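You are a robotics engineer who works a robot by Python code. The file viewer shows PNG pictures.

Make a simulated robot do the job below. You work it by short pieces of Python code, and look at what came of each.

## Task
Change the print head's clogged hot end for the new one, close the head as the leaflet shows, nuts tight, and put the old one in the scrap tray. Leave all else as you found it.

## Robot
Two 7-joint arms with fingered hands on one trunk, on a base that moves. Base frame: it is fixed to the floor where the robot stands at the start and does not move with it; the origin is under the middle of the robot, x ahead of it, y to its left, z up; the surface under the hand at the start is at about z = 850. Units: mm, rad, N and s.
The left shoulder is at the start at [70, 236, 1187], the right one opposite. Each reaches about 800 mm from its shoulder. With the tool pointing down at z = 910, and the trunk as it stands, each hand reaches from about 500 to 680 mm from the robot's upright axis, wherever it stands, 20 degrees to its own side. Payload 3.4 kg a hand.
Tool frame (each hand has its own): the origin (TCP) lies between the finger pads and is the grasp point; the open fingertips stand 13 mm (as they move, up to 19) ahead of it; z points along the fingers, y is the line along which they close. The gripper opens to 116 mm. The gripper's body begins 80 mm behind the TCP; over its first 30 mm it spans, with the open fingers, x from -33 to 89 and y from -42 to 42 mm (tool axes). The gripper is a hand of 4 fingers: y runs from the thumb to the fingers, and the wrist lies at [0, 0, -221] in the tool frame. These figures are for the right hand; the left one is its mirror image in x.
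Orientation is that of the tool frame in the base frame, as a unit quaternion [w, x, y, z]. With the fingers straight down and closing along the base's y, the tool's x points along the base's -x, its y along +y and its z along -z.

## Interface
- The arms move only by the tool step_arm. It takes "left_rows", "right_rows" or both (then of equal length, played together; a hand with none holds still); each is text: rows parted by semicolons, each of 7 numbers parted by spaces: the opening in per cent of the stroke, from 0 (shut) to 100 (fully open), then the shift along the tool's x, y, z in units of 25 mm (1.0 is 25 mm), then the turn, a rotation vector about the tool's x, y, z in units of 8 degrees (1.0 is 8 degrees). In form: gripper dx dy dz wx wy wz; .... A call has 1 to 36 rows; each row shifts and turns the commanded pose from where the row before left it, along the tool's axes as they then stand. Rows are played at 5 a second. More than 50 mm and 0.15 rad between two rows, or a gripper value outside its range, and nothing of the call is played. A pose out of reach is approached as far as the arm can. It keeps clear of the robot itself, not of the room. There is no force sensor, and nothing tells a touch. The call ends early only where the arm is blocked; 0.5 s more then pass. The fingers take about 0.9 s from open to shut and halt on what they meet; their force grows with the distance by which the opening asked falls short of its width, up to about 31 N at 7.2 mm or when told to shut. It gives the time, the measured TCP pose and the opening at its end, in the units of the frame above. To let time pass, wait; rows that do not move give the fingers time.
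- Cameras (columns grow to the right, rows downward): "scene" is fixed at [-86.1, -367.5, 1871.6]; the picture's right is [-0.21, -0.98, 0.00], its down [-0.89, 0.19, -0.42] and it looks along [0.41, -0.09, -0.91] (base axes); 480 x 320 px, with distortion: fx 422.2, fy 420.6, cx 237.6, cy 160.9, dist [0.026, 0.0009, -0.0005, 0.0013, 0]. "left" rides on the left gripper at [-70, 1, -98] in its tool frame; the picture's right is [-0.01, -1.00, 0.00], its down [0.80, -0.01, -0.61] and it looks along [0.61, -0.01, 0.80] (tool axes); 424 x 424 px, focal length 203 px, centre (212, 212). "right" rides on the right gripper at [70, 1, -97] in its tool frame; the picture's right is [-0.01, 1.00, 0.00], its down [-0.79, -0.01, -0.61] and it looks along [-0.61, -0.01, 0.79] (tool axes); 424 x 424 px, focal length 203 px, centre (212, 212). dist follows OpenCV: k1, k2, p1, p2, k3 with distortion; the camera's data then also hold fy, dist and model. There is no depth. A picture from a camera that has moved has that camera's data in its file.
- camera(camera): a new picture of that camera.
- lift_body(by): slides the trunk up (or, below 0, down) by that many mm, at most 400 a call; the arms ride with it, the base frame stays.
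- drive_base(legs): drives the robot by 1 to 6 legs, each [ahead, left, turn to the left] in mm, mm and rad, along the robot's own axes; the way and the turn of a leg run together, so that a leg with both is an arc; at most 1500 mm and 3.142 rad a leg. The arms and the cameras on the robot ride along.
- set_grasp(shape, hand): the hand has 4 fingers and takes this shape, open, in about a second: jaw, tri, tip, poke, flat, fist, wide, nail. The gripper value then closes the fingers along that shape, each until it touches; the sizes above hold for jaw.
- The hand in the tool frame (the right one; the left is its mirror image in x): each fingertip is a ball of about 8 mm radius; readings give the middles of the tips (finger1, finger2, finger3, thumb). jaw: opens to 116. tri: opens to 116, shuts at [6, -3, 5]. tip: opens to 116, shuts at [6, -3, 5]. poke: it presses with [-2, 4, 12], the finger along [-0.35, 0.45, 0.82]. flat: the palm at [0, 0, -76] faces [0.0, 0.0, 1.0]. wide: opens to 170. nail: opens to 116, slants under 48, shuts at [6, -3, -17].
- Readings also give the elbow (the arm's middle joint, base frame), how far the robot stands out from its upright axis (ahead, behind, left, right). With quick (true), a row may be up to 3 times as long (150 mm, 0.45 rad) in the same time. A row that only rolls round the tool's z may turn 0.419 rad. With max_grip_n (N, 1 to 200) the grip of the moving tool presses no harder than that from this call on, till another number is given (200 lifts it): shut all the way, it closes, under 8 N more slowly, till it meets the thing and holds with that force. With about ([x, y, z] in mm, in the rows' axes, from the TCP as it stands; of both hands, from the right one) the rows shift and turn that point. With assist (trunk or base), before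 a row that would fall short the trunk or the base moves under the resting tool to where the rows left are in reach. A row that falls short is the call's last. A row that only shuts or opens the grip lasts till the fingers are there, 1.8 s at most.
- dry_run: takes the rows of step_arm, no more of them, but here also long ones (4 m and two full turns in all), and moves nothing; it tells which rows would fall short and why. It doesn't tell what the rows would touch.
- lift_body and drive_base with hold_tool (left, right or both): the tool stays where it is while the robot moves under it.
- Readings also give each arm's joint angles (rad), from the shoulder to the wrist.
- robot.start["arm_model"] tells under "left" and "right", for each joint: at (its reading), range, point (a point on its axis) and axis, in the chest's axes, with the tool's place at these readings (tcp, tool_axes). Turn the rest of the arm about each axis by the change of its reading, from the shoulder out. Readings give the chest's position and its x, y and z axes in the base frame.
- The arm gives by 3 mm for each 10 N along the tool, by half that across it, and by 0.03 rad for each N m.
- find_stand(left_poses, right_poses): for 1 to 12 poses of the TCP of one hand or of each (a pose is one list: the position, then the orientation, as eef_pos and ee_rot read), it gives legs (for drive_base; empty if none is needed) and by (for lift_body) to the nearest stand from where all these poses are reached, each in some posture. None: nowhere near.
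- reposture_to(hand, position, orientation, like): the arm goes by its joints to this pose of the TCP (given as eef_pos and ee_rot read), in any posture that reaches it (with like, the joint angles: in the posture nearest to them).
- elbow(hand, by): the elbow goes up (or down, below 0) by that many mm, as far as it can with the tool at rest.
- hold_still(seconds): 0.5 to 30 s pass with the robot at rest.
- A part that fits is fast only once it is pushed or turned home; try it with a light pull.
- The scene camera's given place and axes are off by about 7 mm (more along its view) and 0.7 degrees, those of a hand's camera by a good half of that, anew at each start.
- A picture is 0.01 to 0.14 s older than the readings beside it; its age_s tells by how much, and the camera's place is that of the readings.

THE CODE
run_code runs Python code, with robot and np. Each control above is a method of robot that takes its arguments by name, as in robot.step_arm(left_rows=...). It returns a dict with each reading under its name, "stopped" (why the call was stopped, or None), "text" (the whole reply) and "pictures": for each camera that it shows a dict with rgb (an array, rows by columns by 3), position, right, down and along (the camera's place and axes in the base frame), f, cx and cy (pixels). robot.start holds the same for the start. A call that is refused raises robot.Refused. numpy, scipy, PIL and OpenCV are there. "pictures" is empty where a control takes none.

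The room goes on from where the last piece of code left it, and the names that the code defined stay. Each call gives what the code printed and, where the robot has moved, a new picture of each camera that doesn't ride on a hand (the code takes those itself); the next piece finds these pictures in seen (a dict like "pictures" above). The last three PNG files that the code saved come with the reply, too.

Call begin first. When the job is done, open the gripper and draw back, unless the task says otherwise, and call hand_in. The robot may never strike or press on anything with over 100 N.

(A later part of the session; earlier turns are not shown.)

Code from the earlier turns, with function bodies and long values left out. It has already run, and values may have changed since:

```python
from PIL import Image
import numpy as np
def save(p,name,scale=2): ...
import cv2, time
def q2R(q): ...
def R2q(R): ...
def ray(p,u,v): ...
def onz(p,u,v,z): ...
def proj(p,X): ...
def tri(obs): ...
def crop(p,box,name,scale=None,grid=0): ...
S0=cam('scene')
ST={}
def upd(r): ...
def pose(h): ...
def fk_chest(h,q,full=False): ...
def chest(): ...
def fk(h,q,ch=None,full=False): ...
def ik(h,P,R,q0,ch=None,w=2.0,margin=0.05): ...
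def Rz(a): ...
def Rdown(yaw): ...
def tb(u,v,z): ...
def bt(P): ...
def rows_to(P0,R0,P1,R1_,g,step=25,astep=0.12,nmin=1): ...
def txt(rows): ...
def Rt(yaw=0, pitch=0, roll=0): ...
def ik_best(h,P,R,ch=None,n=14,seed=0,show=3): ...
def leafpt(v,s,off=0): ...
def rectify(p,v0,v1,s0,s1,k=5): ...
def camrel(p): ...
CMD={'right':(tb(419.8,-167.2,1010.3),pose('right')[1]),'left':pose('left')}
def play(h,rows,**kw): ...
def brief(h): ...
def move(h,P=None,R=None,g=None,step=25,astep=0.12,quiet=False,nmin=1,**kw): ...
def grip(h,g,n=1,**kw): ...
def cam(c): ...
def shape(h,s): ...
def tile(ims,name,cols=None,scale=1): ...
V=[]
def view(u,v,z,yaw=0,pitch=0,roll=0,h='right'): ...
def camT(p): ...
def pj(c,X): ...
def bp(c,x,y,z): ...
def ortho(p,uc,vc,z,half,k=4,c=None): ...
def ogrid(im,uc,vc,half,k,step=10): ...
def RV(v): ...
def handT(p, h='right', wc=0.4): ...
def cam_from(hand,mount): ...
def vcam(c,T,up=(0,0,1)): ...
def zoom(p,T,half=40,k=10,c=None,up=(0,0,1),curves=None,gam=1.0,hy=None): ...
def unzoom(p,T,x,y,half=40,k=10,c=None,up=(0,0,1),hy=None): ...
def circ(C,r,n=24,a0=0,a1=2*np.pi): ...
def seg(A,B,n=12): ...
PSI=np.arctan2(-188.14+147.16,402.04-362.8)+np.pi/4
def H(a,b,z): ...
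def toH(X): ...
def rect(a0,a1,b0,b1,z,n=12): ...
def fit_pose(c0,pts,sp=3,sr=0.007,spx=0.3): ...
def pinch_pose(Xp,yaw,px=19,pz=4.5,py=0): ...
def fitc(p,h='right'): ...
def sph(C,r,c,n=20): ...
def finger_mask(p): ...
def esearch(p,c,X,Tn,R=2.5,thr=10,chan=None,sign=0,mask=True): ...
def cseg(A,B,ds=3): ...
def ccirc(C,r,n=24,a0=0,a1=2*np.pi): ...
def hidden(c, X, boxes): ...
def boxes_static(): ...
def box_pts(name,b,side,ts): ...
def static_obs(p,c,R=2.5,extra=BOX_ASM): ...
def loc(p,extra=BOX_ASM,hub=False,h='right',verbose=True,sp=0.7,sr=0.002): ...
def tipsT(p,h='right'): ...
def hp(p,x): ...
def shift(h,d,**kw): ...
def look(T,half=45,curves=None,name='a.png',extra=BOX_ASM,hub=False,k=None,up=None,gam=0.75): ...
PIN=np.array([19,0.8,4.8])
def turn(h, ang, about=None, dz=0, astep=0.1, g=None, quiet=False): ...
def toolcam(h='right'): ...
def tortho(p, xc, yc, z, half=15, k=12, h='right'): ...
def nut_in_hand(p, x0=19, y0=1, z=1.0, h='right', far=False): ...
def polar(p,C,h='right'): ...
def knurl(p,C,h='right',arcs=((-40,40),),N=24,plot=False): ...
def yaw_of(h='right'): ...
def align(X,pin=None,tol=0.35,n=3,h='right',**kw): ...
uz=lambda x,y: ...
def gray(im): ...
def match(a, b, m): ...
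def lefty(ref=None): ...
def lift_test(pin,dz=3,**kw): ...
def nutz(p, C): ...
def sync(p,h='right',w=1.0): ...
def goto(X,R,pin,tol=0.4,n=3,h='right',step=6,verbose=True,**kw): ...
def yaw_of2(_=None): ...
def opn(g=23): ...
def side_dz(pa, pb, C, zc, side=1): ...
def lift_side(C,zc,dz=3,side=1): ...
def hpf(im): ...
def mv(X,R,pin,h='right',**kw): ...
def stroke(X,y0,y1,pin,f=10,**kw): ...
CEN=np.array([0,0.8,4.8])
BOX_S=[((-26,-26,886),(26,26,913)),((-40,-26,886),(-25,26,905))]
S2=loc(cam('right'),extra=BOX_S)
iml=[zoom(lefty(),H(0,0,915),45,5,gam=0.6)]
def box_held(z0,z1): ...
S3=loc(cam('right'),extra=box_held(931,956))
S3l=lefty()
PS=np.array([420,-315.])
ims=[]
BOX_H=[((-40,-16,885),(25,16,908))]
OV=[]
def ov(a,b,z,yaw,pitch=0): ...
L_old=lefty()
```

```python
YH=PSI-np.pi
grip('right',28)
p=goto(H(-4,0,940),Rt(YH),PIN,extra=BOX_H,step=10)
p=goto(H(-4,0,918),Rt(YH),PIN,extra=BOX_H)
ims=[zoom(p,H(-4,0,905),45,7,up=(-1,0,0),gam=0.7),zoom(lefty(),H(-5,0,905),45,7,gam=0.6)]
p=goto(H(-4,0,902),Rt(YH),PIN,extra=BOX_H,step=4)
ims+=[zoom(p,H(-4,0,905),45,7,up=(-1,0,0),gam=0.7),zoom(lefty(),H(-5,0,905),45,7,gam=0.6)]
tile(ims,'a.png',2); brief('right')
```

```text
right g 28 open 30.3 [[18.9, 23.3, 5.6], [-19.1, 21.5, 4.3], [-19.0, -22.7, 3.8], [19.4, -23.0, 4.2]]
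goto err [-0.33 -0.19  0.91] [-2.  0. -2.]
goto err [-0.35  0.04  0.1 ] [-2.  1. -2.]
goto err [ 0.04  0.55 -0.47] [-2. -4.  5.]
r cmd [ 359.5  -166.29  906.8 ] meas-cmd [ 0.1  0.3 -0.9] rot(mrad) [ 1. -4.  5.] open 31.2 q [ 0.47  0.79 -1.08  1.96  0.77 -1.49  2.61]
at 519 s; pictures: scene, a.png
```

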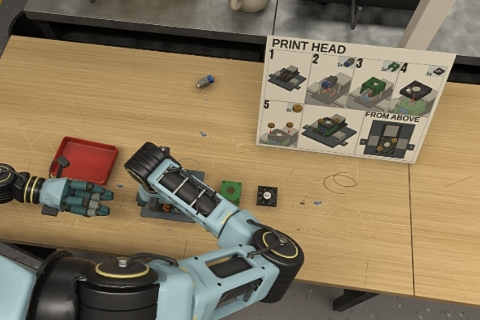

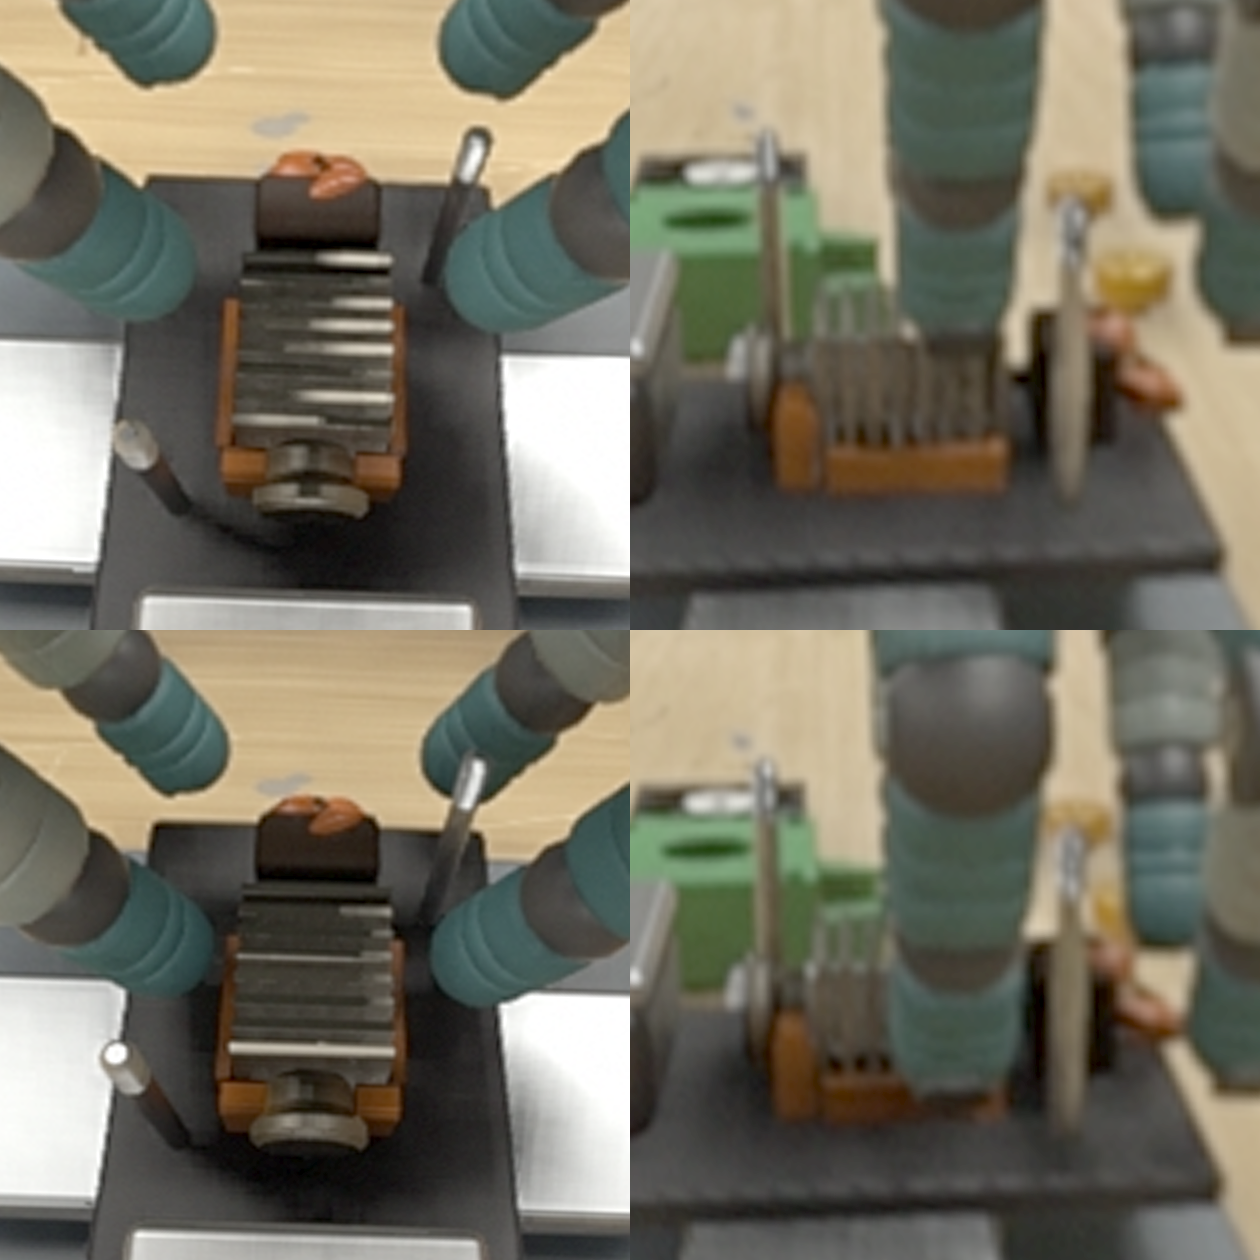

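```python
shift('right',[0,-0.5,0.3])
play('right',[np.zeros(7)]*6,max_grip_n=15); brief('right'); print(ST['right_fingertips'])
O1=loc(cam('right'),extra=BOX_H); O1l=lefty()
ims=[zoom(O1,H(-4,0,905),40,6,up=(-1,0,0),gam=0.7)];iml=[zoom(O1l,H(-5,0,905),40,6,gam=0.6)]
for dz in (3,4):
    shift('right',[0,0,dz],step=1); p=loc(cam('right'),extra=BOX_H); ims.append(zoom(p,H(-4,0,905),40,6,up=(-1,0,0),gam=0.7)); iml.append(zoom(lefty(),H(-5,0,905),40,6,gam=0.6))
tile(ims+iml,'a.png',3)
```

```text
r cmd [ 359.5  -166.79  907.1 ] meas-cmd [-0.8  1.  -0.2] rot(mrad) [ 1. -4.  5.] open 31.2 q [ 0.47  0.79 -1.08  1.96  0.78 -1.49  2.61] 
r cmd [ 359.5  -166.79  907.1 ] meas-cmd [ 0.3 -0.3 -0.7] rot(mrad) [ 0. -2.  5.] open 13.9 q [ 0.47  0.79 -1.08  1.96  0.78 -1.49  2.61] 
[[18.6, 16.9, 3.5], [-19.1, 4.6, 3.4], [-19.2, -4.2, 2.8], [18.7, -16.0, 2.2]]
loc n 114 inl 102 hand [ 359.59 -166.64  907.29] -cmd [0.1  0.15 0.19] rot [-0.6 -3.2  4.2]
r cmd [ 359.5  -166.79  910.1 ] meas-cmd [-1.  -0.1  0.2] rot(mrad) [ 3. -4.  5.] open 13.8 q [ 0.47  0.8  -1.07  1.97  0.78 -1.49  2.61] 
loc n 116 inl 105 hand [ 359.63 -167.3   909.95] -cmd [ 0.14 -0.51 -0.15] rot [ 1.2 -3.5  5. ]
r cmd [ 359.5  -166.79  914.1 ] meas-cmd [-0.7  0.1 -0.3] rot(mrad) [ 0. -2.  5.] open 13.8 q [ 0.48  0.8  -1.07  1.98  0.79 -1.5   2.61] 
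loc n 119 inl 106 hand [ 359.73 -167.56  913.65] -cmd [ 0.24 -0.78 -0.45] rot [-0.1 -3.4  4.8]
at 523 s; pictures: scene, a.png
```

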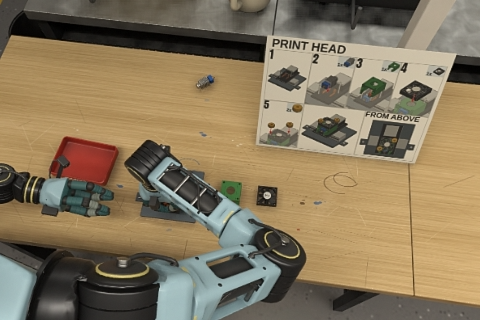

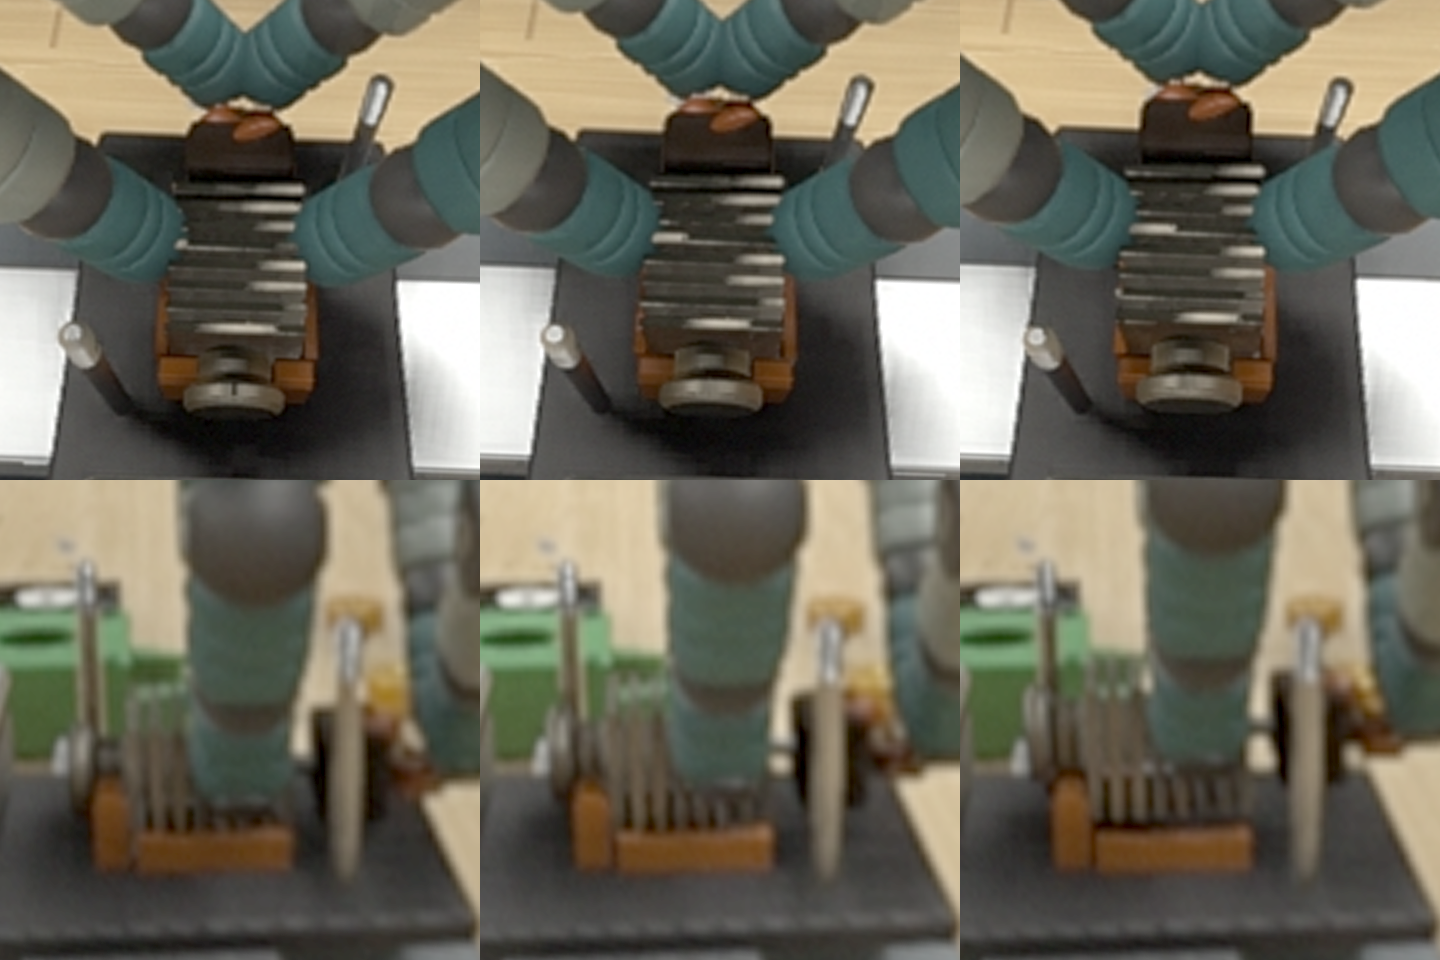

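```python
shift('right',[0,0,11],step=2); O2=loc(cam('right'),extra=BOX_H); O2l=lefty()
shift('right',[0,0,45],step=6); O3=loc(cam('right'),extra=BOX_H); sync(O3); L_empty=lefty()
tile([zoom(O2l,H(-5,0,905),40,7,gam=0.6),zoom(L_empty,H(-5,0,905),40,7,gam=0.6),tortho(O3,10,1,0,40,7)],'a.png')
LEFT_VIEW=(CMD['left'][0].copy(),CMD['left'][1].copy())
move('left',tb(310,60,1040)); move('left',tb(300,230,1110))
pl=cam('left'); save(pl,'b.png')
for u,v in [(455,82),(440,50),(440,65)]:
    for yaw in (-np.pi,-2.2,-1.57,0):
        R=Rt(yaw); print(u,v,yaw,ik('right',tb(u,v,872)-R@PIN,R,np.array(ST['right_joint angles'])))
```

```text
r cmd [ 359.5  -166.79  925.1 ] meas-cmd [-2.2 -0.3 -1.5] rot(mrad) [ 0. -2.  5.] open 13.8 q [ 0.48  0.81 -1.06  2.01  0.8  -1.53  2.62] 
loc n 119 inl 113 hand [ 359.1  -167.22  924.17] -cmd [-0.4  -0.44 -0.93] rot [-0.7 -2.5  4.1]
r cmd [ 359.5  -166.79  970.1 ] meas-cmd [-0.9 -2.1 -1.6] rot(mrad) [ 0. -2.  5.] open 13.8 q [ 0.55  0.84 -1.02  2.11  0.89 -1.63  2.66] 
loc n 144 inl 134 hand [ 359.77 -167.55  969.16] -cmd [ 0.27 -0.76 -0.94] rot [-0.6 -3.   4.7]
l cmd [ 310.   60. 1040.] meas-cmd [ 1.5 -2.9 -1.7] rot(mrad) [1. 2. 2.] open 7.4 q [ 0.41  1.15 -1.18  2.04 -0.63  0.61 -1.88] 
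l cmd [ 300.  230. 1110.] meas-cmd [ 0.1 -2.9 -2.1] rot(mrad) [-1.  1.  1.] open 7.4 q [ 0.3   1.69 -1.01  2.01 -0.16  1.07 -2.22] 
455 82 -3.141592653589793 (array([ 0.78, -0.18, -1.24,  0.88,  0.69, -1.39,  2.58]), np.float64(0.1055260062144012))
455 82 -2.2 (array([ 0.84, -0.11, -1.34,  0.92,  0.81, -1.36,  1.66]), np.float64(0.1164665696420388))
455 82 -1.57 (array([ 0.88, -0.12, -1.38,  0.87,  0.87, -1.33,  1.01]), np.float64(0.14918292573060365))
455 82 0 (array([ 0.26, -0.35, -0.57,  1.17,  2.81,  1.39,  2.24]), np.float64(61.53256052222063))
440 50 -3.141592653589793 (array([ 0.72, -0.01, -1.25,  1.13,  0.68, -1.45,  2.63]), np.float64(0.06293582917571365))
440 50 -2.2 (array([ 0.8 ,  0.05, -1.35,  1.15,  0.81, -1.4 ,  1.72]), np.float64(0.07530250384390245))
440 50 -1.57 (array([ 0.86,  0.05, -1.41,  1.11,  0.88, -1.36,  1.08]), np.float64(0.09770814571906916))
440 50 0 (array([ 0.23, -0.35, -0.5 ,  1.21,  2.81,  1.47,  2.15]), np.float64(43.558836425941884))
440 65 -3.141592653589793 (array([ 0.74, -0.07, -1.25,  1.06,  0.68, -1.43,  2.63]), np.float64(0.07209511336952344))
440 65 -2.2 (array([ 0.81, -0.01, -1.35,  1.09,  0.8 , -1.39,  1.72]), np.float64(0.08387857929678245))
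440 65 -1.57 (array([ 0.86, -0.01, -1.41,  1.05,  0.87, -1.35,  1.08]), np.float64(0.10763419515685588))
440 65 0 (array([ 0.23, -0.35, -0.54,  1.21,  2.81,  1.45,  2.19]), np.float64(49.4558280916529))
at 531 s; pictures: scene, a.png, b.png
```

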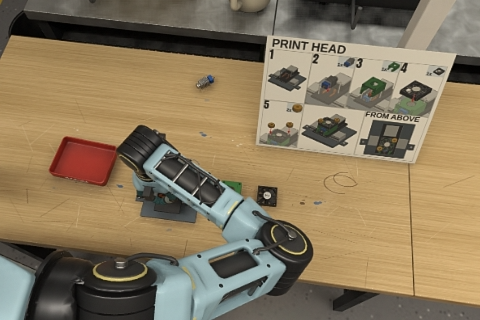

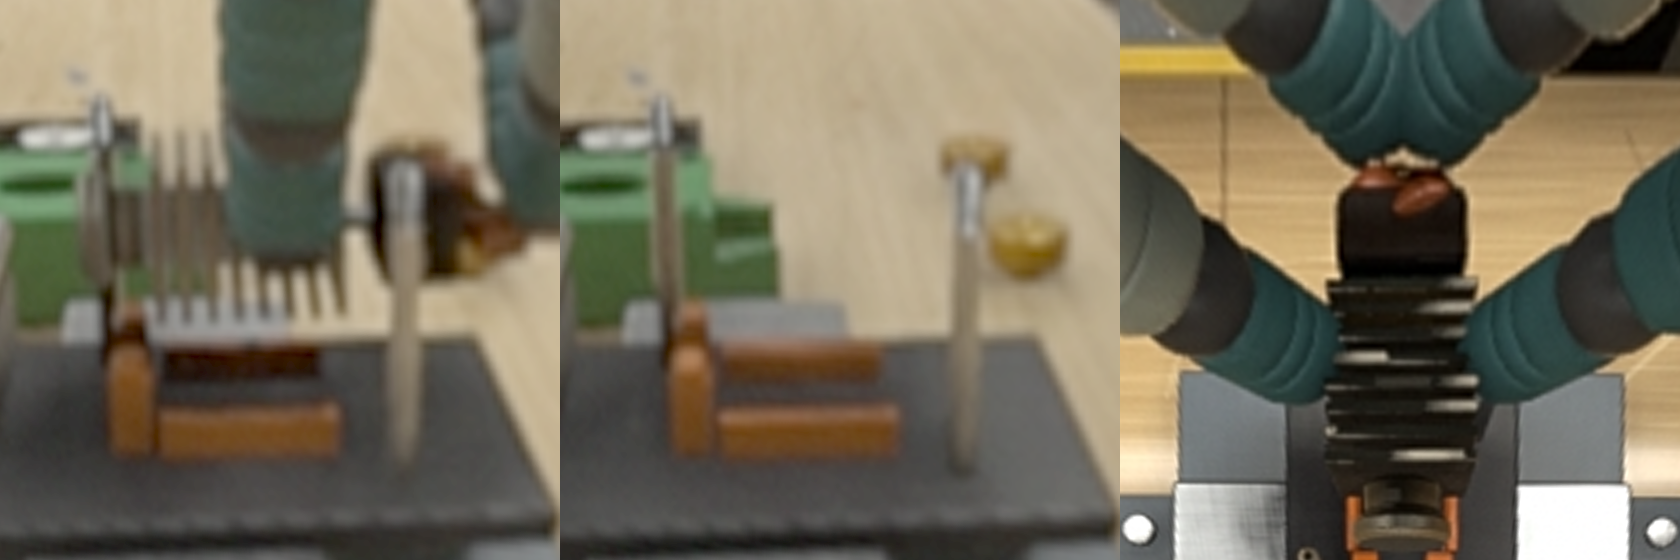

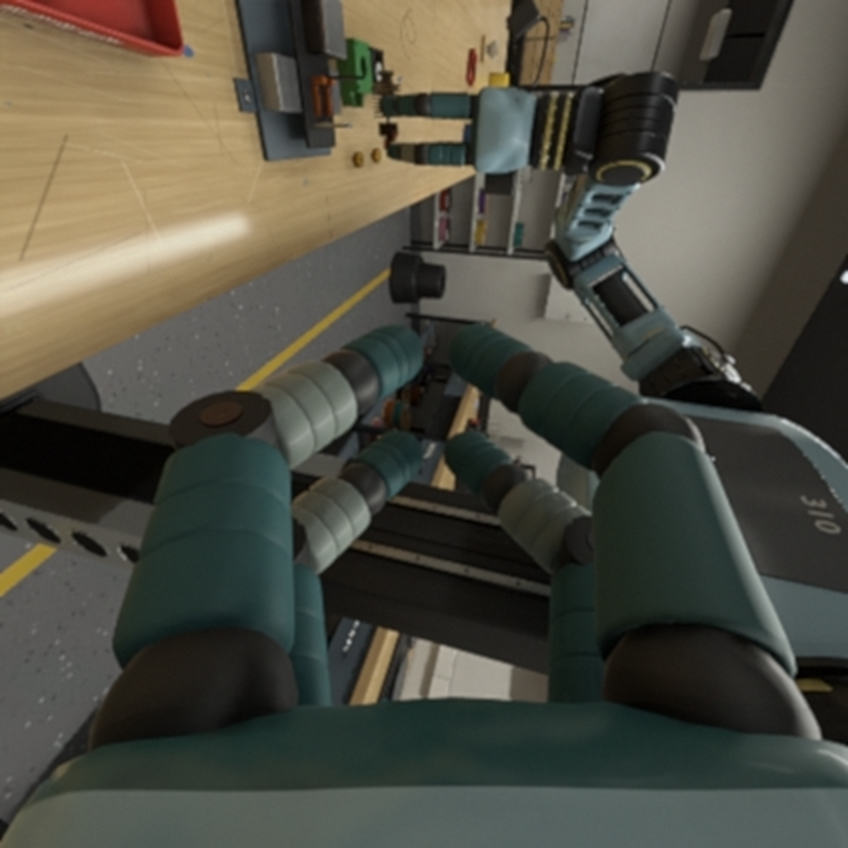

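```python
mv([440,0,965],Rt(-np.pi),PIN,step=20); T0=fitc(cam('right'))
mv([462,65,945],Rt(-np.pi),PIN,step=20); T1=fitc(cam('right'))
tile([ogrid(ortho(p,450,75,875,100,3.5),450,75,100,3.5,20) for p in (T0,T1)],'a.png')
Image.fromarray(zoom(V[10],[400,60,865],70,6,up=(0,0,1))).save('b.png')
```

```text
r cmd [421.    0.8 969.8] meas-cmd [-0.6  0.5  3.7] rot(mrad) [-2. -2. -3.] open 12.7 q [ 0.77  0.21 -1.14  1.58  0.78 -1.73  2.71] 
r cmd [443.   65.8 949.8] meas-cmd [-0.5  2.6 -0.9] rot(mrad) [-2. -2. -3.] open 12.7 q [ 0.84 -0.05 -1.2   1.19  0.75 -1.6   2.66]
at 535 s; pictures: scene, a.png, b.png
```

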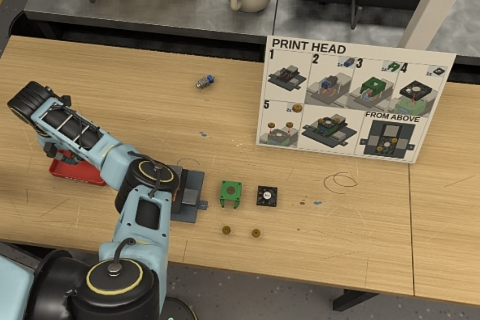

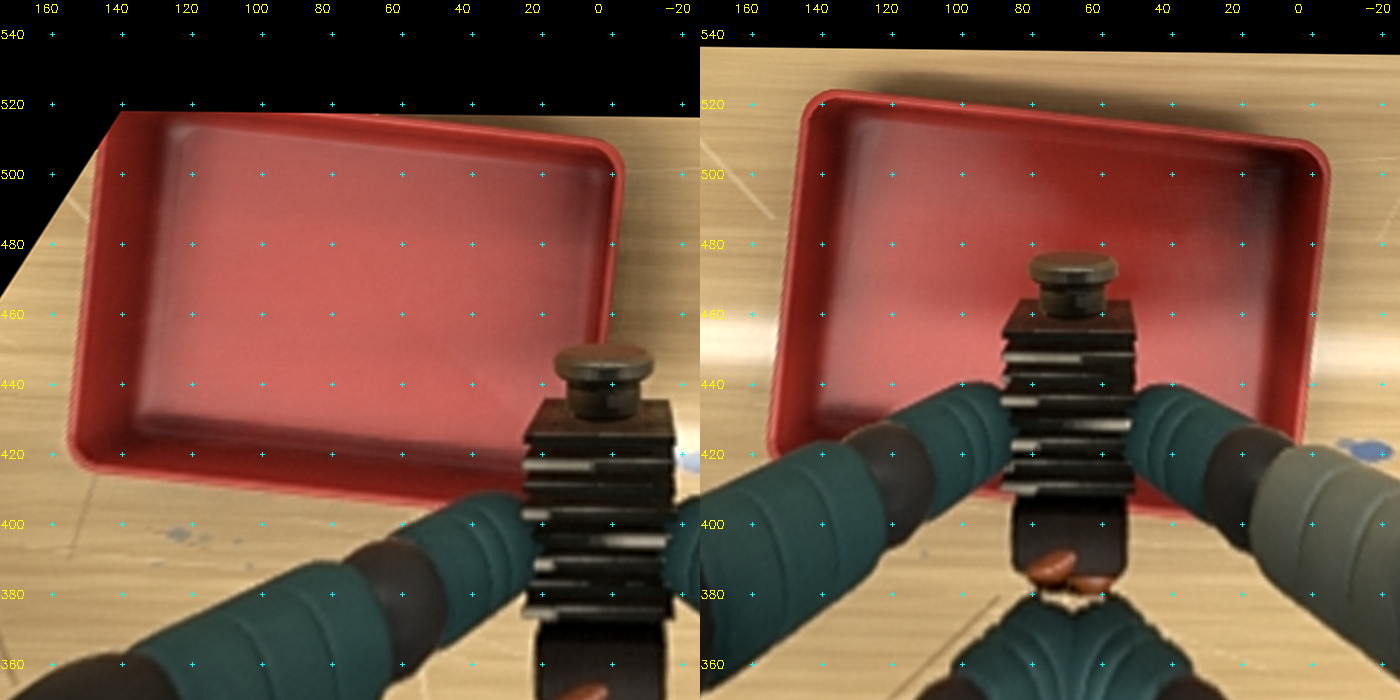

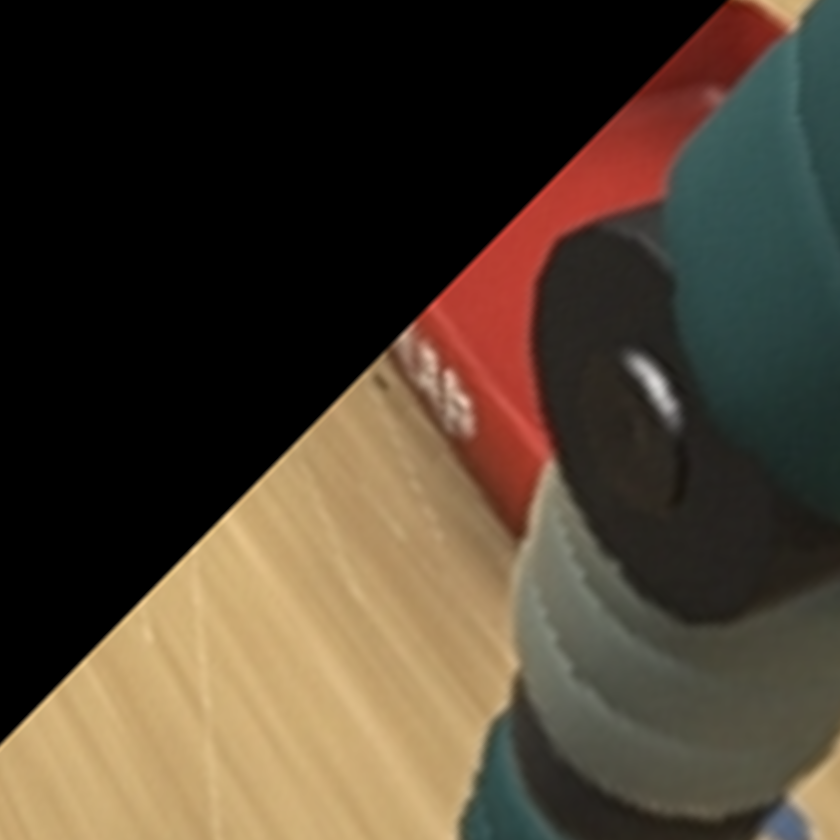

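```python
mv([472,70,900],Rt(-np.pi),PIN,step=12)
ims=[]
for z in (876,873,871):
    mv([472,70,z],Rt(-np.pi),PIN,step=4 if z>875 else 1.5); p=fitc(cam('right')); ims.append(tortho(p,10,1,0,45,4)); print(handT(p)[0],match(gray(tortho(O3,19,1,0,14,8)),gray(tortho(p,19,1,0,14,8)),24))
tile(ims,'a.png')
```

```text
r cmd [453.   70.8 904.8] meas-cmd [-4.   2.   2.2] rot(mrad) [-2. -2. -3.] open 12.7 q [ 0.82 -0.12 -1.21  0.99  0.72 -1.48  2.59] 
r cmd [453.   70.8 880.8] meas-cmd [-0.7  0.5  2.5] rot(mrad) [ 1. -4. -3.] open 13.3 q [ 0.8  -0.15 -1.22  0.89  0.7  -1.41  2.55] 
[452.18  70.76 882.46] (array([ -0.21, -24.  ]), np.float32(0.268786))
r cmd [453.   70.8 877.8] meas-cmd [-1.8  0.4  2.6] rot(mrad) [-2. -2. -3.] open 13.3 q [ 0.8  -0.15 -1.22  0.88  0.7  -1.4   2.55] 
[451.41  71.56 879.32] (array([  0.84, -24.  ]), np.float32(0.23954736))
r cmd [453.   70.8 875.8] meas-cmd [-0.2  0.1  2. ] rot(mrad) [-2. -2. -3.] open 13.3 q [ 0.8  -0.16 -1.22  0.86  0.7  -1.39  2.54] 
[452.72  71.09 876.94] (array([  1.32, -24.  ]), np.float32(0.21981782))
at 540 s; pictures: scene, a.png
```

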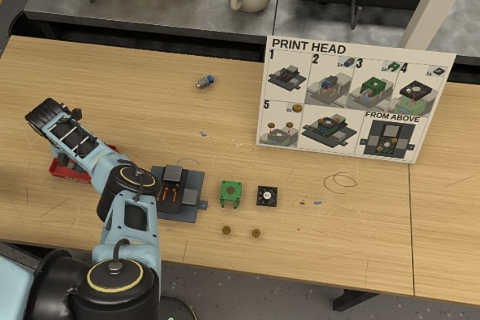

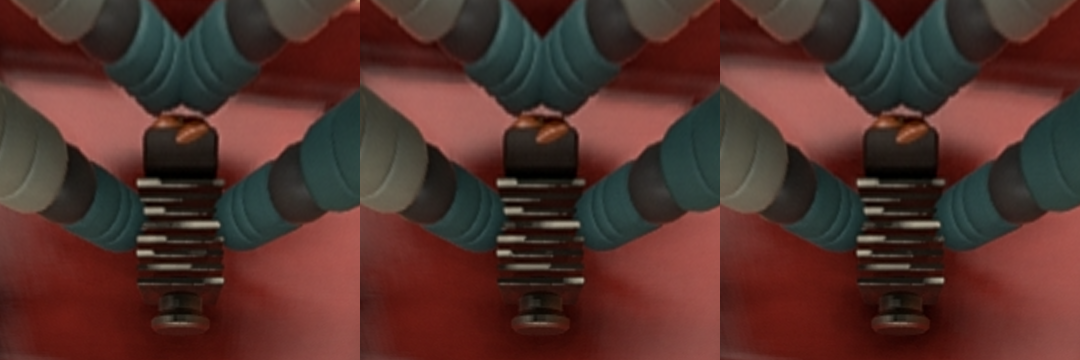

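```python
mv([472,70,868.8],Rt(-np.pi),PIN,step=1.2)
play('right',[np.r_[g,np.zeros(6)] for g in (14,18,21,24,28,30,30)]); brief('right')
mv([470,68,940],Rt(-np.pi),PIN,step=10); p=fitc(cam('right'))
Image.fromarray(ortho(p,463,75,870,90,4)).save('a.png')
mv([430,-168,980],Rt(-np.pi),PIN,step=25)
E0=loc(cam('right'),extra=[]); 
mv(H(0,0,945),Rt(PSI-1.57),CEN,g=70); E1=loc(cam('right'),extra=[])
mv(H(55,0,945),Rt(PSI),CEN); E2=loc(cam('right'),extra=[])
tile([ogrid(ortho(p,*H(0,0,0)[:2],z,30,9),*H(0,0,0)[:2],30,9,10) for z in (891,897) for p in (E0,E1,E2)],'b.png',3)
```

```text
r cmd [453.   70.8 873.6] meas-cmd [-1.   0.4  1.5] rot(mrad) [ 1. -4. -3.] open 13.4 q [ 0.8  -0.16 -1.22  0.86  0.7  -1.38  2.54] 
r cmd [453.   70.8 873.6] meas-cmd [-0.7 -1.1  1.2] rot(mrad) [ 1. -4. -3.] open 33.9 q [ 0.8  -0.16 -1.22  0.86  0.7  -1.38  2.54] 
r cmd [451.   68.8 944.8] meas-cmd [-0.5  0.   2.7] rot(mrad) [ 1. -4. -3.] open 33.9 q [ 0.85 -0.07 -1.18  1.14  0.74 -1.59  2.63] 
r cmd [ 411.  -167.2  984.8] meas-cmd [-0.2  1.3  1. ] rot(mrad) [ 1. -4. -3.] open 33.6 q [ 0.65  0.75 -0.98  1.95  0.94 -1.68  2.54] 
loc n 156 inl 140 hand [ 410.74 -166.59  986.03] -cmd [-0.26  0.61  1.23] rot [-0.2 -3.6 -0.8]
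r cmd [ 381.67 -167.63  949.8 ] meas-cmd [ 0.8 -0.4  1.7] rot(mrad) [-3.  2.  3.] open 82.1 q [ 0.74  0.85 -1.23  1.98  0.96 -1.5   1.09] 
loc n 183 inl 172 hand [ 380.84 -167.74  951.5 ] -cmd [-0.83 -0.11  1.7 ] rot [0.  2.6 1.9]
r cmd [ 437.43 -169.79  949.8 ] meas-cmd [-1.2 -0.4  0.3] rot(mrad) [ 7.  5. -1.] open 82.1 q [ 0.98  0.78 -1.42  1.76  1.12 -1.39 -0.55] 
loc n 176 inl 162 hand [ 436.22 -170.09  950.37] -cmd [-1.21 -0.3   0.57] rot [ 4.5  4.  -0.8]
at 554 s; pictures: scene, a.png, b.png
```

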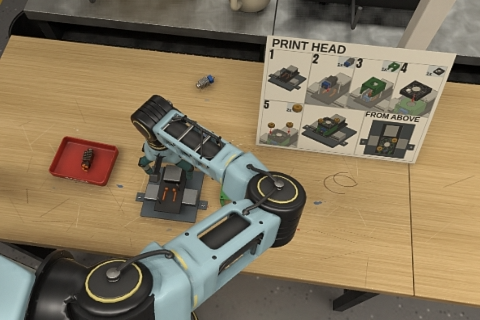

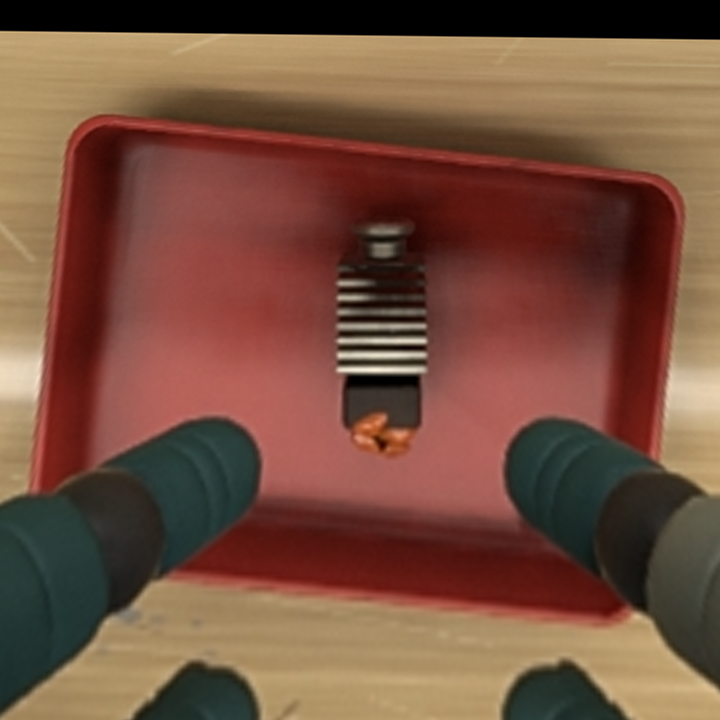

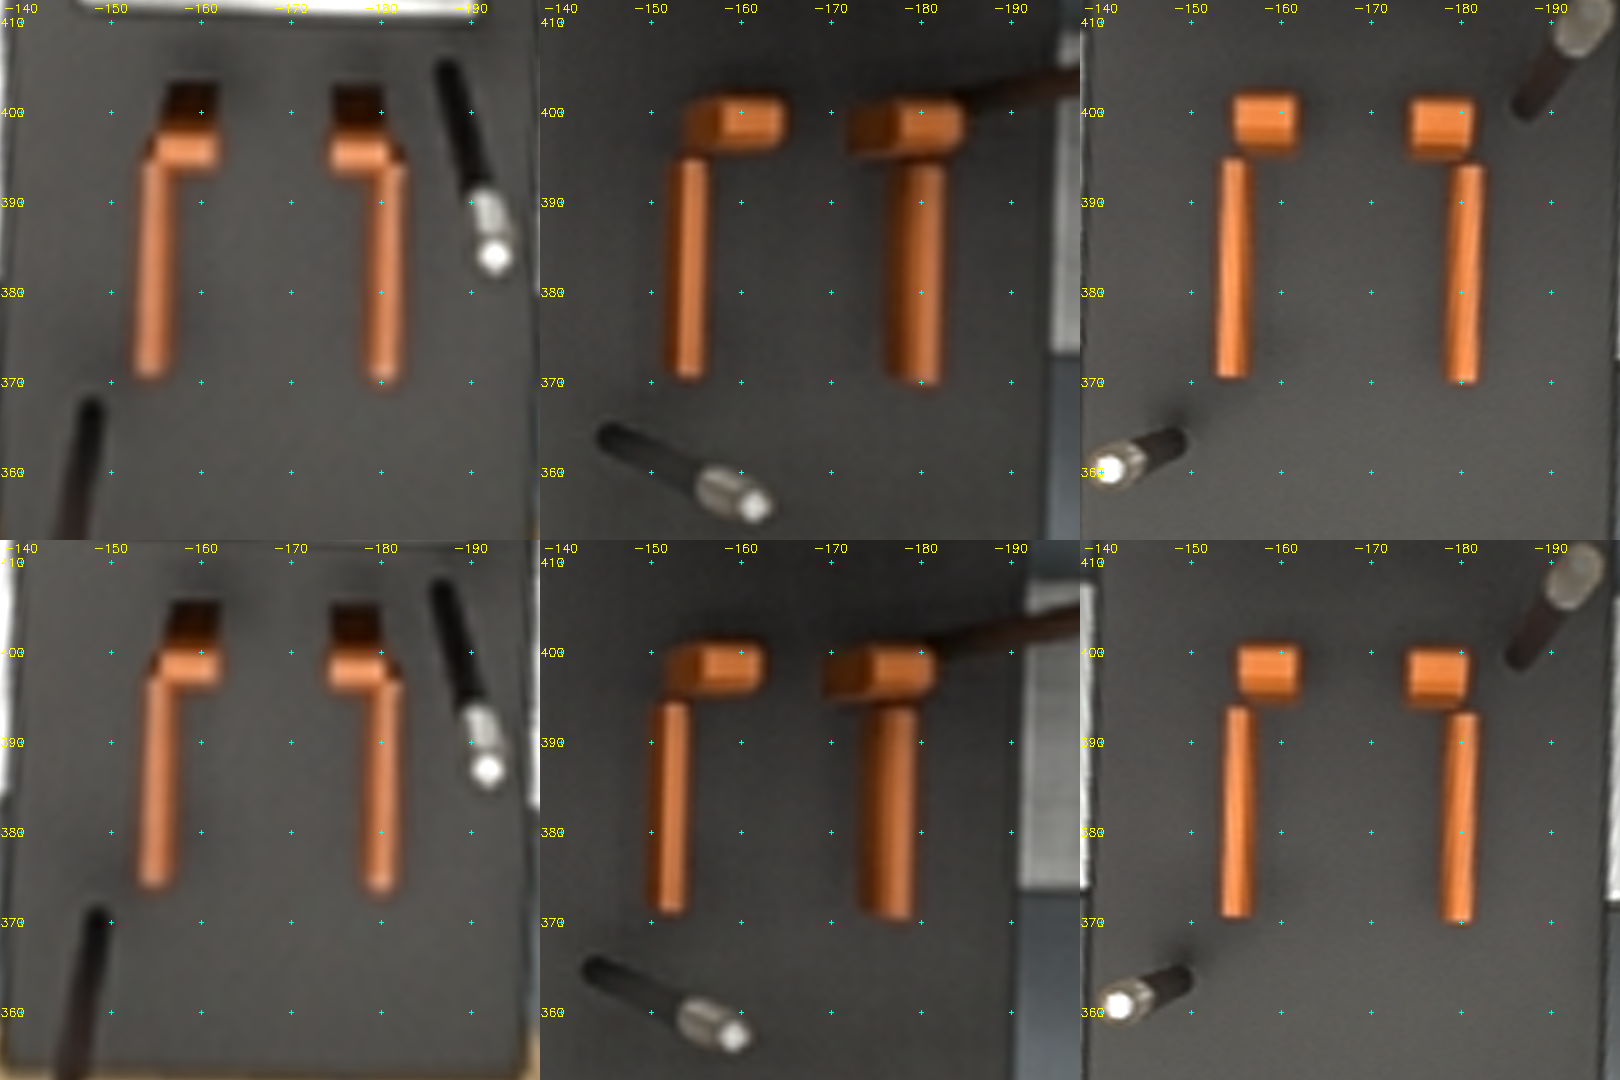

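```python
sync(E2)
move('right',tb(330,-330,1010),Rt(0),g=40)
rows=rows_to(*CMD['right'],tb(170,-420,960),Rt(0,0.15),40); print(robot.dry_run(right_rows=txt(rows))['text'][:300])
move('right',tb(170,-420,960),Rt(0,0.15))
U=fitc(cam('right')); save(U,'a.png')
```

```text
r cmd [ 330. -330. 1010.] meas-cmd [ 0.8 -2.1  1. ] rot(mrad) [-3. -7.  1.] open 45.6 q [ 0.9   1.55 -1.35  2.26  1.26 -1.24 -0.81] 
every row is in reach
right fingertips at the last pose, as now bent (base frame): [[17.0, -417.0, 952.0], [52.0, -430.0, 957.0], [32.0, -488.0, 958.0], [-4.0, -476.0, 952.0]]
r cmd [ 170. -420.  960.] meas-cmd [-0.2 -0.1 -1.5] rot(mrad) [-0. -6.  2.] open 45.6 q [ 0.72  2.11 -1.85  2.4   0.76 -0.47 -0.84]
at 560 s; pictures: scene, a.png
```

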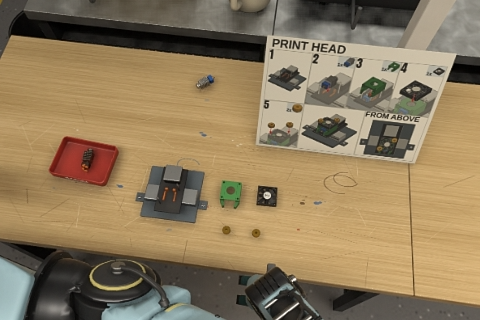

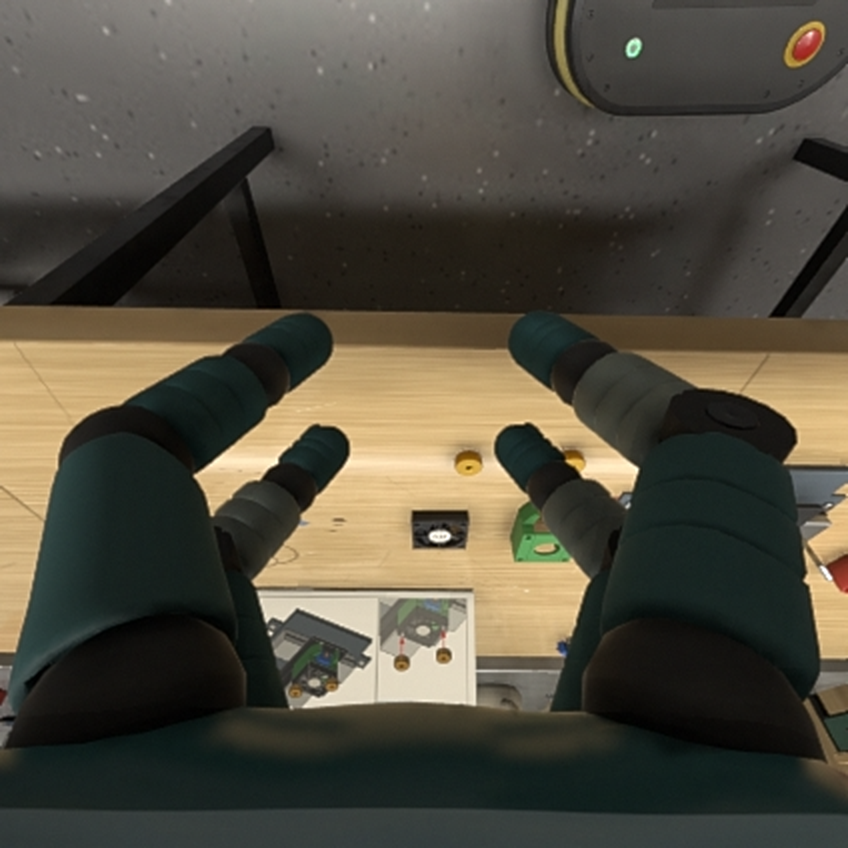

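```python
c=U['fit']
print('right foot',bp(c,135,66,0),bp(c,136,75,0),'left foot',bp(c,402,69,0),bp(c,397,80,0))
for z in (150,200,250,300): print(z,'base front',bp(c,340,57,z),'side',bp(c,273,10,z))
for uv in [(40,252),(345,300),(333,310)]: print(uv,bt(onz(S0,*uv,0)))
print(bt(onz(S0,205.5,81,862)))
c0,C0=chest()
for du,dz in [(120,-150),(150,-150),(150,-200),(180,-100),(180,-150)]:
    R=Rt(-1.05); ch=(c0+tb(du,0,dz),C0)
    print(du,dz,[ (q.round(2),round(e,1)) for q,e in [ik('right',tb(755,-185,z)-R@PIN,R,np.array([1.2,0.5,-1.4,1.0,1.2,-1.4,0.3]),ch) for z in (866,950)]])
```

```text
right foot [ 276.92 -748.8     0.  ] [ 309.29 -753.51    0.  ] left foot [296.78 387.79   0.  ] [337.21 392.6    0.  ]
150 base front [229.81  30.31 150.  ] side [ 109.76 -230.4   150.  ]
200 base front [221.99   5.17 200.  ] side [ 108.67 -240.93  200.  ]
250 base front [214.18 -19.98 250.  ] side [ 107.58 -251.46  250.  ]
300 base front [206.36 -45.12 300.  ] side [ 106.5  -261.99  300.  ]
(40, 252) [356.9  545.82   0.  ]
(345, 300) [ 319.78 -796.59    0.  ]
(333, 310) [ 273.13 -747.55    0.  ]
[ 751.4  -192.19  862.  ]
120 -150 [(array([ 1.34,  0.06, -1.32,  0.21,  1.29, -1.38, -0.37]), np.float64(4.3)), (array([ 1.46,  0.18, -1.32,  0.45,  1.31, -1.57, -0.26]), np.float64(0.2))]
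150 -150 [(array([ 1.28,  0.34, -1.35,  0.76,  1.3 , -1.45, -0.1 ]), np.float64(0.0)), (array([ 1.4 ,  0.4 , -1.32,  0.89,  1.33, -1.61, -0.05]), np.float64(0.0))]
150 -200 [(array([ 1.35,  0.39, -1.33,  0.86,  1.32, -1.55, -0.06]), np.float64(0.0)), (array([ 1.48,  0.4 , -1.3 ,  0.9 ,  1.36, -1.7 , -0.05]), np.float64(0.0))]
180 -100 [(array([ 1.17,  0.43, -1.39,  0.94,  1.27, -1.37, -0.01]), np.float64(0.0)), (array([ 1.29,  0.51, -1.35,  1.11,  1.32, -1.54,  0.05]), np.float64(0.0))]
180 -150 [(array([ 1.24,  0.49, -1.36,  1.06,  1.3 , -1.47,  0.03]), np.float64(0.0)), (array([ 1.36,  0.53, -1.32,  1.15,  1.35, -1.63,  0.07]), np.float64(0.0))]
at 560 s; pictures: none, as the robot has not moved
```

```python
move('right',tb(300,-330,1060),Rt(0))
move('right',tb(400,-220,1120),Rt(-1.05))
r=upd(robot.drive_base(legs=[[170,0,0]])); print(r['stopped'],ST['robot x, y, heading'])
r=upd(robot.lift_body(by=-100)); print(r['stopped'],ST['chest position'])
for h in('left','right'): CMD[h]=pose(h); brief(h); print(bt(ST[h+'_elbow']))
N0=fitc(cam('right')); save(N0,'a.png')
```

```text
r cmd [ 300. -330. 1060.] meas-cmd [-0.5  0.4 -0.2] rot(mrad) [-5. -7. -1.] open 45.6 q [ 0.88  1.71 -1.21  2.44  1.37 -1.29 -0.8 ] 
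r cmd [ 400. -220. 1120.] meas-cmd [-0.5 -0.3 -0.1] rot(mrad) [-9. -7.  1.] open 45.6 q [ 1.1   1.06 -1.1   2.15  1.4  -1.74  0.51] 
None [165.2, -56.1, -0.33]
None [167.1, -56.3, 1255.7]
l cmd [ 474.98  224.86 1008.4 ] meas-cmd [0. 0. 0.] rot(mrad) [0. 0. 0.] open 7.4 q [ 0.29  1.69 -1.02  2.01 -0.17  1.06 -2.22] 
[ 257.13  511.79 1268.2 ]
r cmd [ 574.15 -220.92 1020.3 ] meas-cmd [0. 0. 0.] rot(mrad) [0. 0. 0.] open 45.6 q [ 1.1   1.06 -1.1   2.15  1.4  -1.74  0.5 ] 
[ 391.26 -459.93 1194.1 ]
at 570 s; pictures: scene, a.png
```

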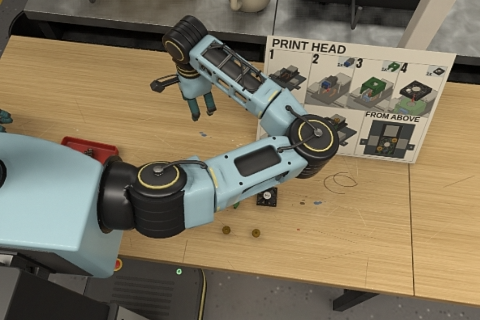

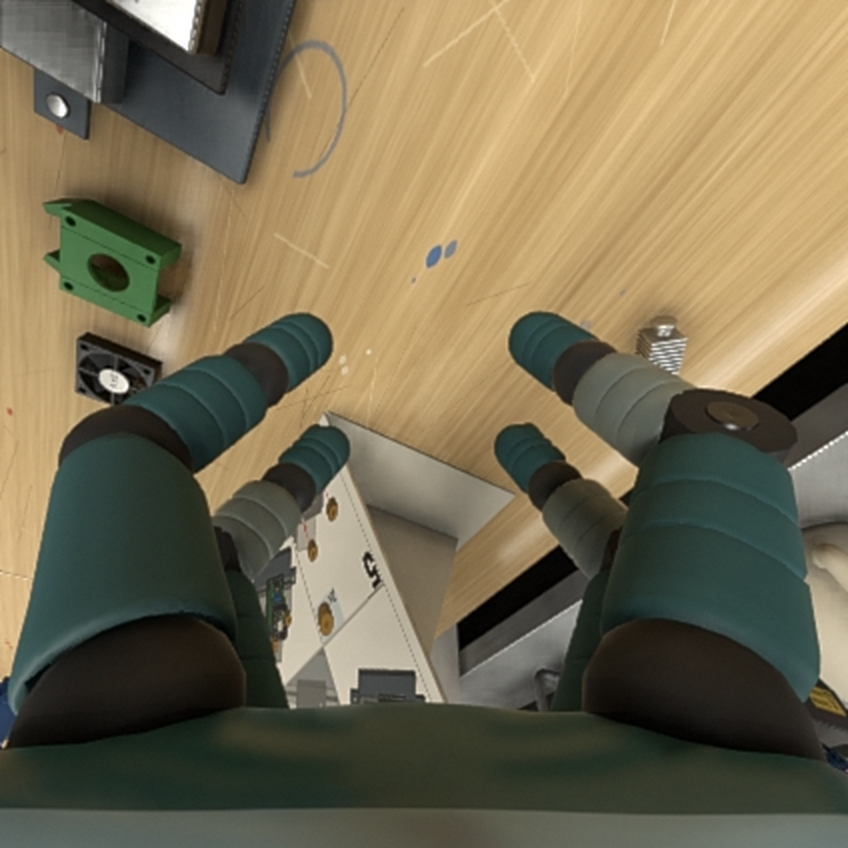

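```python
mv([750,-188,950],Rt(-1.05),PIN,g=45,step=20); print(bt(ST['right_elbow']))
N1=fitc(cam('right'))
mv([765,-215,915],Rt(-1.05),PIN,step=15); N2=fitc(cam('right'))
mv([750,-188,915],Rt(-1.05+1.0),PIN,step=15); N3=fitc(cam('right'))
tile([ogrid(ortho(p,750,-188,872.5,40,7),750,-188,40,7,10) for p in (N1,N2,N3)],'a.png')
```

```text
r cmd [ 758.76 -204.88  954.8 ] meas-cmd [-1.3 -0.5  0. ] rot(mrad) [ 3.  1. -3.] open 51.2 q [ 1.2   0.52 -1.19  1.15  1.2  -1.61  0.04] 
[ 483.43 -348.75 1175.2 ]
r cmd [ 773.76 -231.88  919.8 ] meas-cmd [-0.1  0.5  1.5] rot(mrad) [ 4. -1. -3.] open 51.2 q [ 1.18  0.48 -1.19  0.97  1.18 -1.52 -0.08] 
r cmd [ 768.94 -189.75  919.8 ] meas-cmd [-1.8  1.2  0.2] rot(mrad) [1. 4. 3.] open 51.2 q [ 1.21  0.42 -1.28  0.99  1.22 -1.5  -0.99]
at 576 s; pictures: scene, a.png
```

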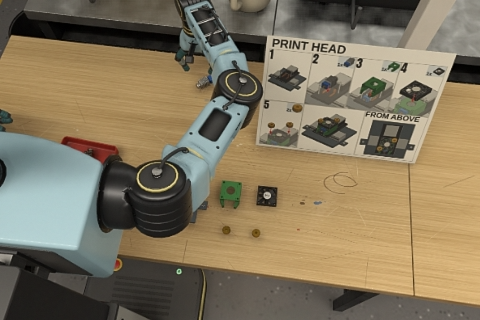

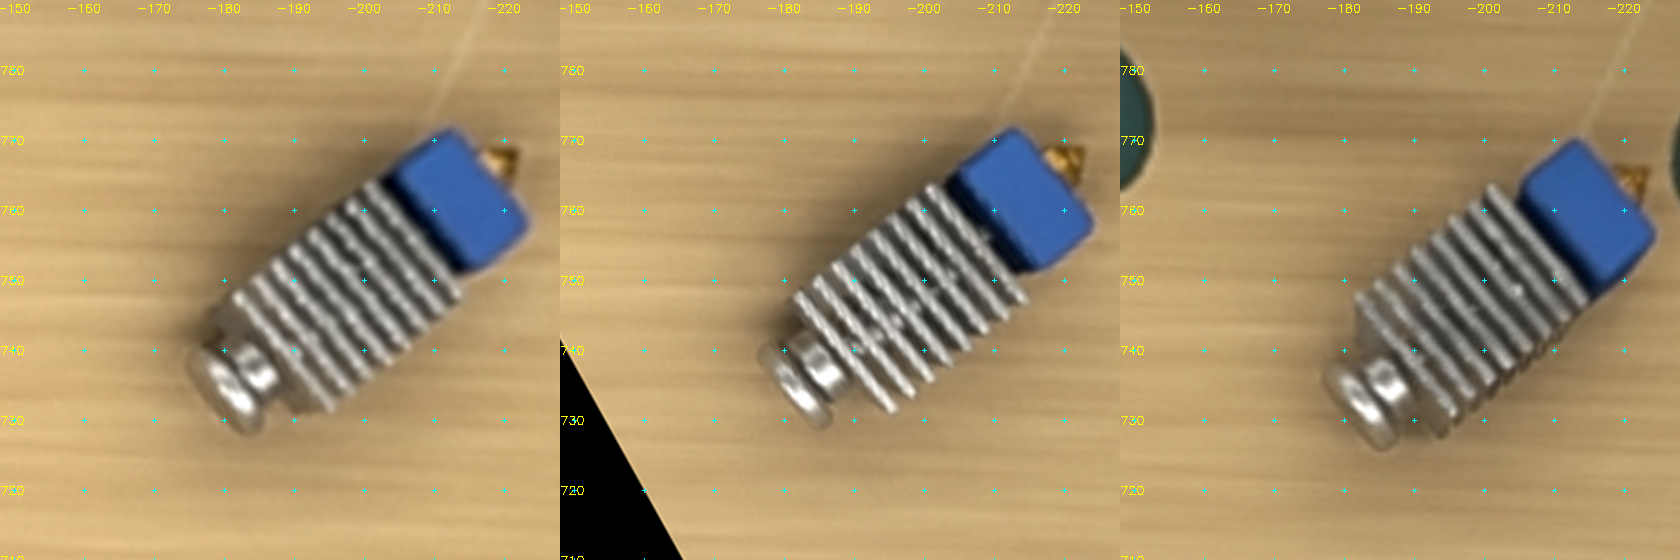

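```python
YN=-0.877; CN=np.array([747.4,-198.3]); dN=np.array([np.cos(YN),np.sin(YN)]); PN=CN+4*dN
mv([*PN,895],Rt(YN),PIN,g=32,step=10); p=fitc(cam('right')); hd=handT(p); ims=[tortho(p,19,1,hd[0][2]-872.5,35,8)]; print(hd[0])
mv([*PN,868],Rt(YN),PIN,step=5); p=fitc(cam('right')); hd=handT(p); ims+=[tortho(p,19,1,hd[0][2]-872.5,35,8)]; print(hd[0])
ims+=[tortho(O1,19,1,O1['hand'][0][2]-907,35,8)]
for im in ims: cv2.line(im,(280,0),(280,560),(255,0,255),1); cv2.line(im,(0,280),(560,280),(255,0,255),1)
tile(ims,'a.png')
```

```text
r cmd [ 761.49 -216.49  899.8 ] meas-cmd [ 1.4  0.1 -0.2] rot(mrad) [ 3.  3. -3.] open 37.1 q [ 1.15  0.48 -1.23  1.02  1.19 -1.48 -0.2 ] 
[ 761.85 -216.33  899.79]
r cmd [ 761.49 -216.49  872.8 ] meas-cmd [ 0.4  0.6 -0.2] rot(mrad) [ 1.  4. -1.] open 37.1 q [ 1.11  0.44 -1.24  0.95  1.17 -1.43 -0.23] 
[ 761.64 -216.04  872.98]
at 579 s; pictures: scene, a.png
```

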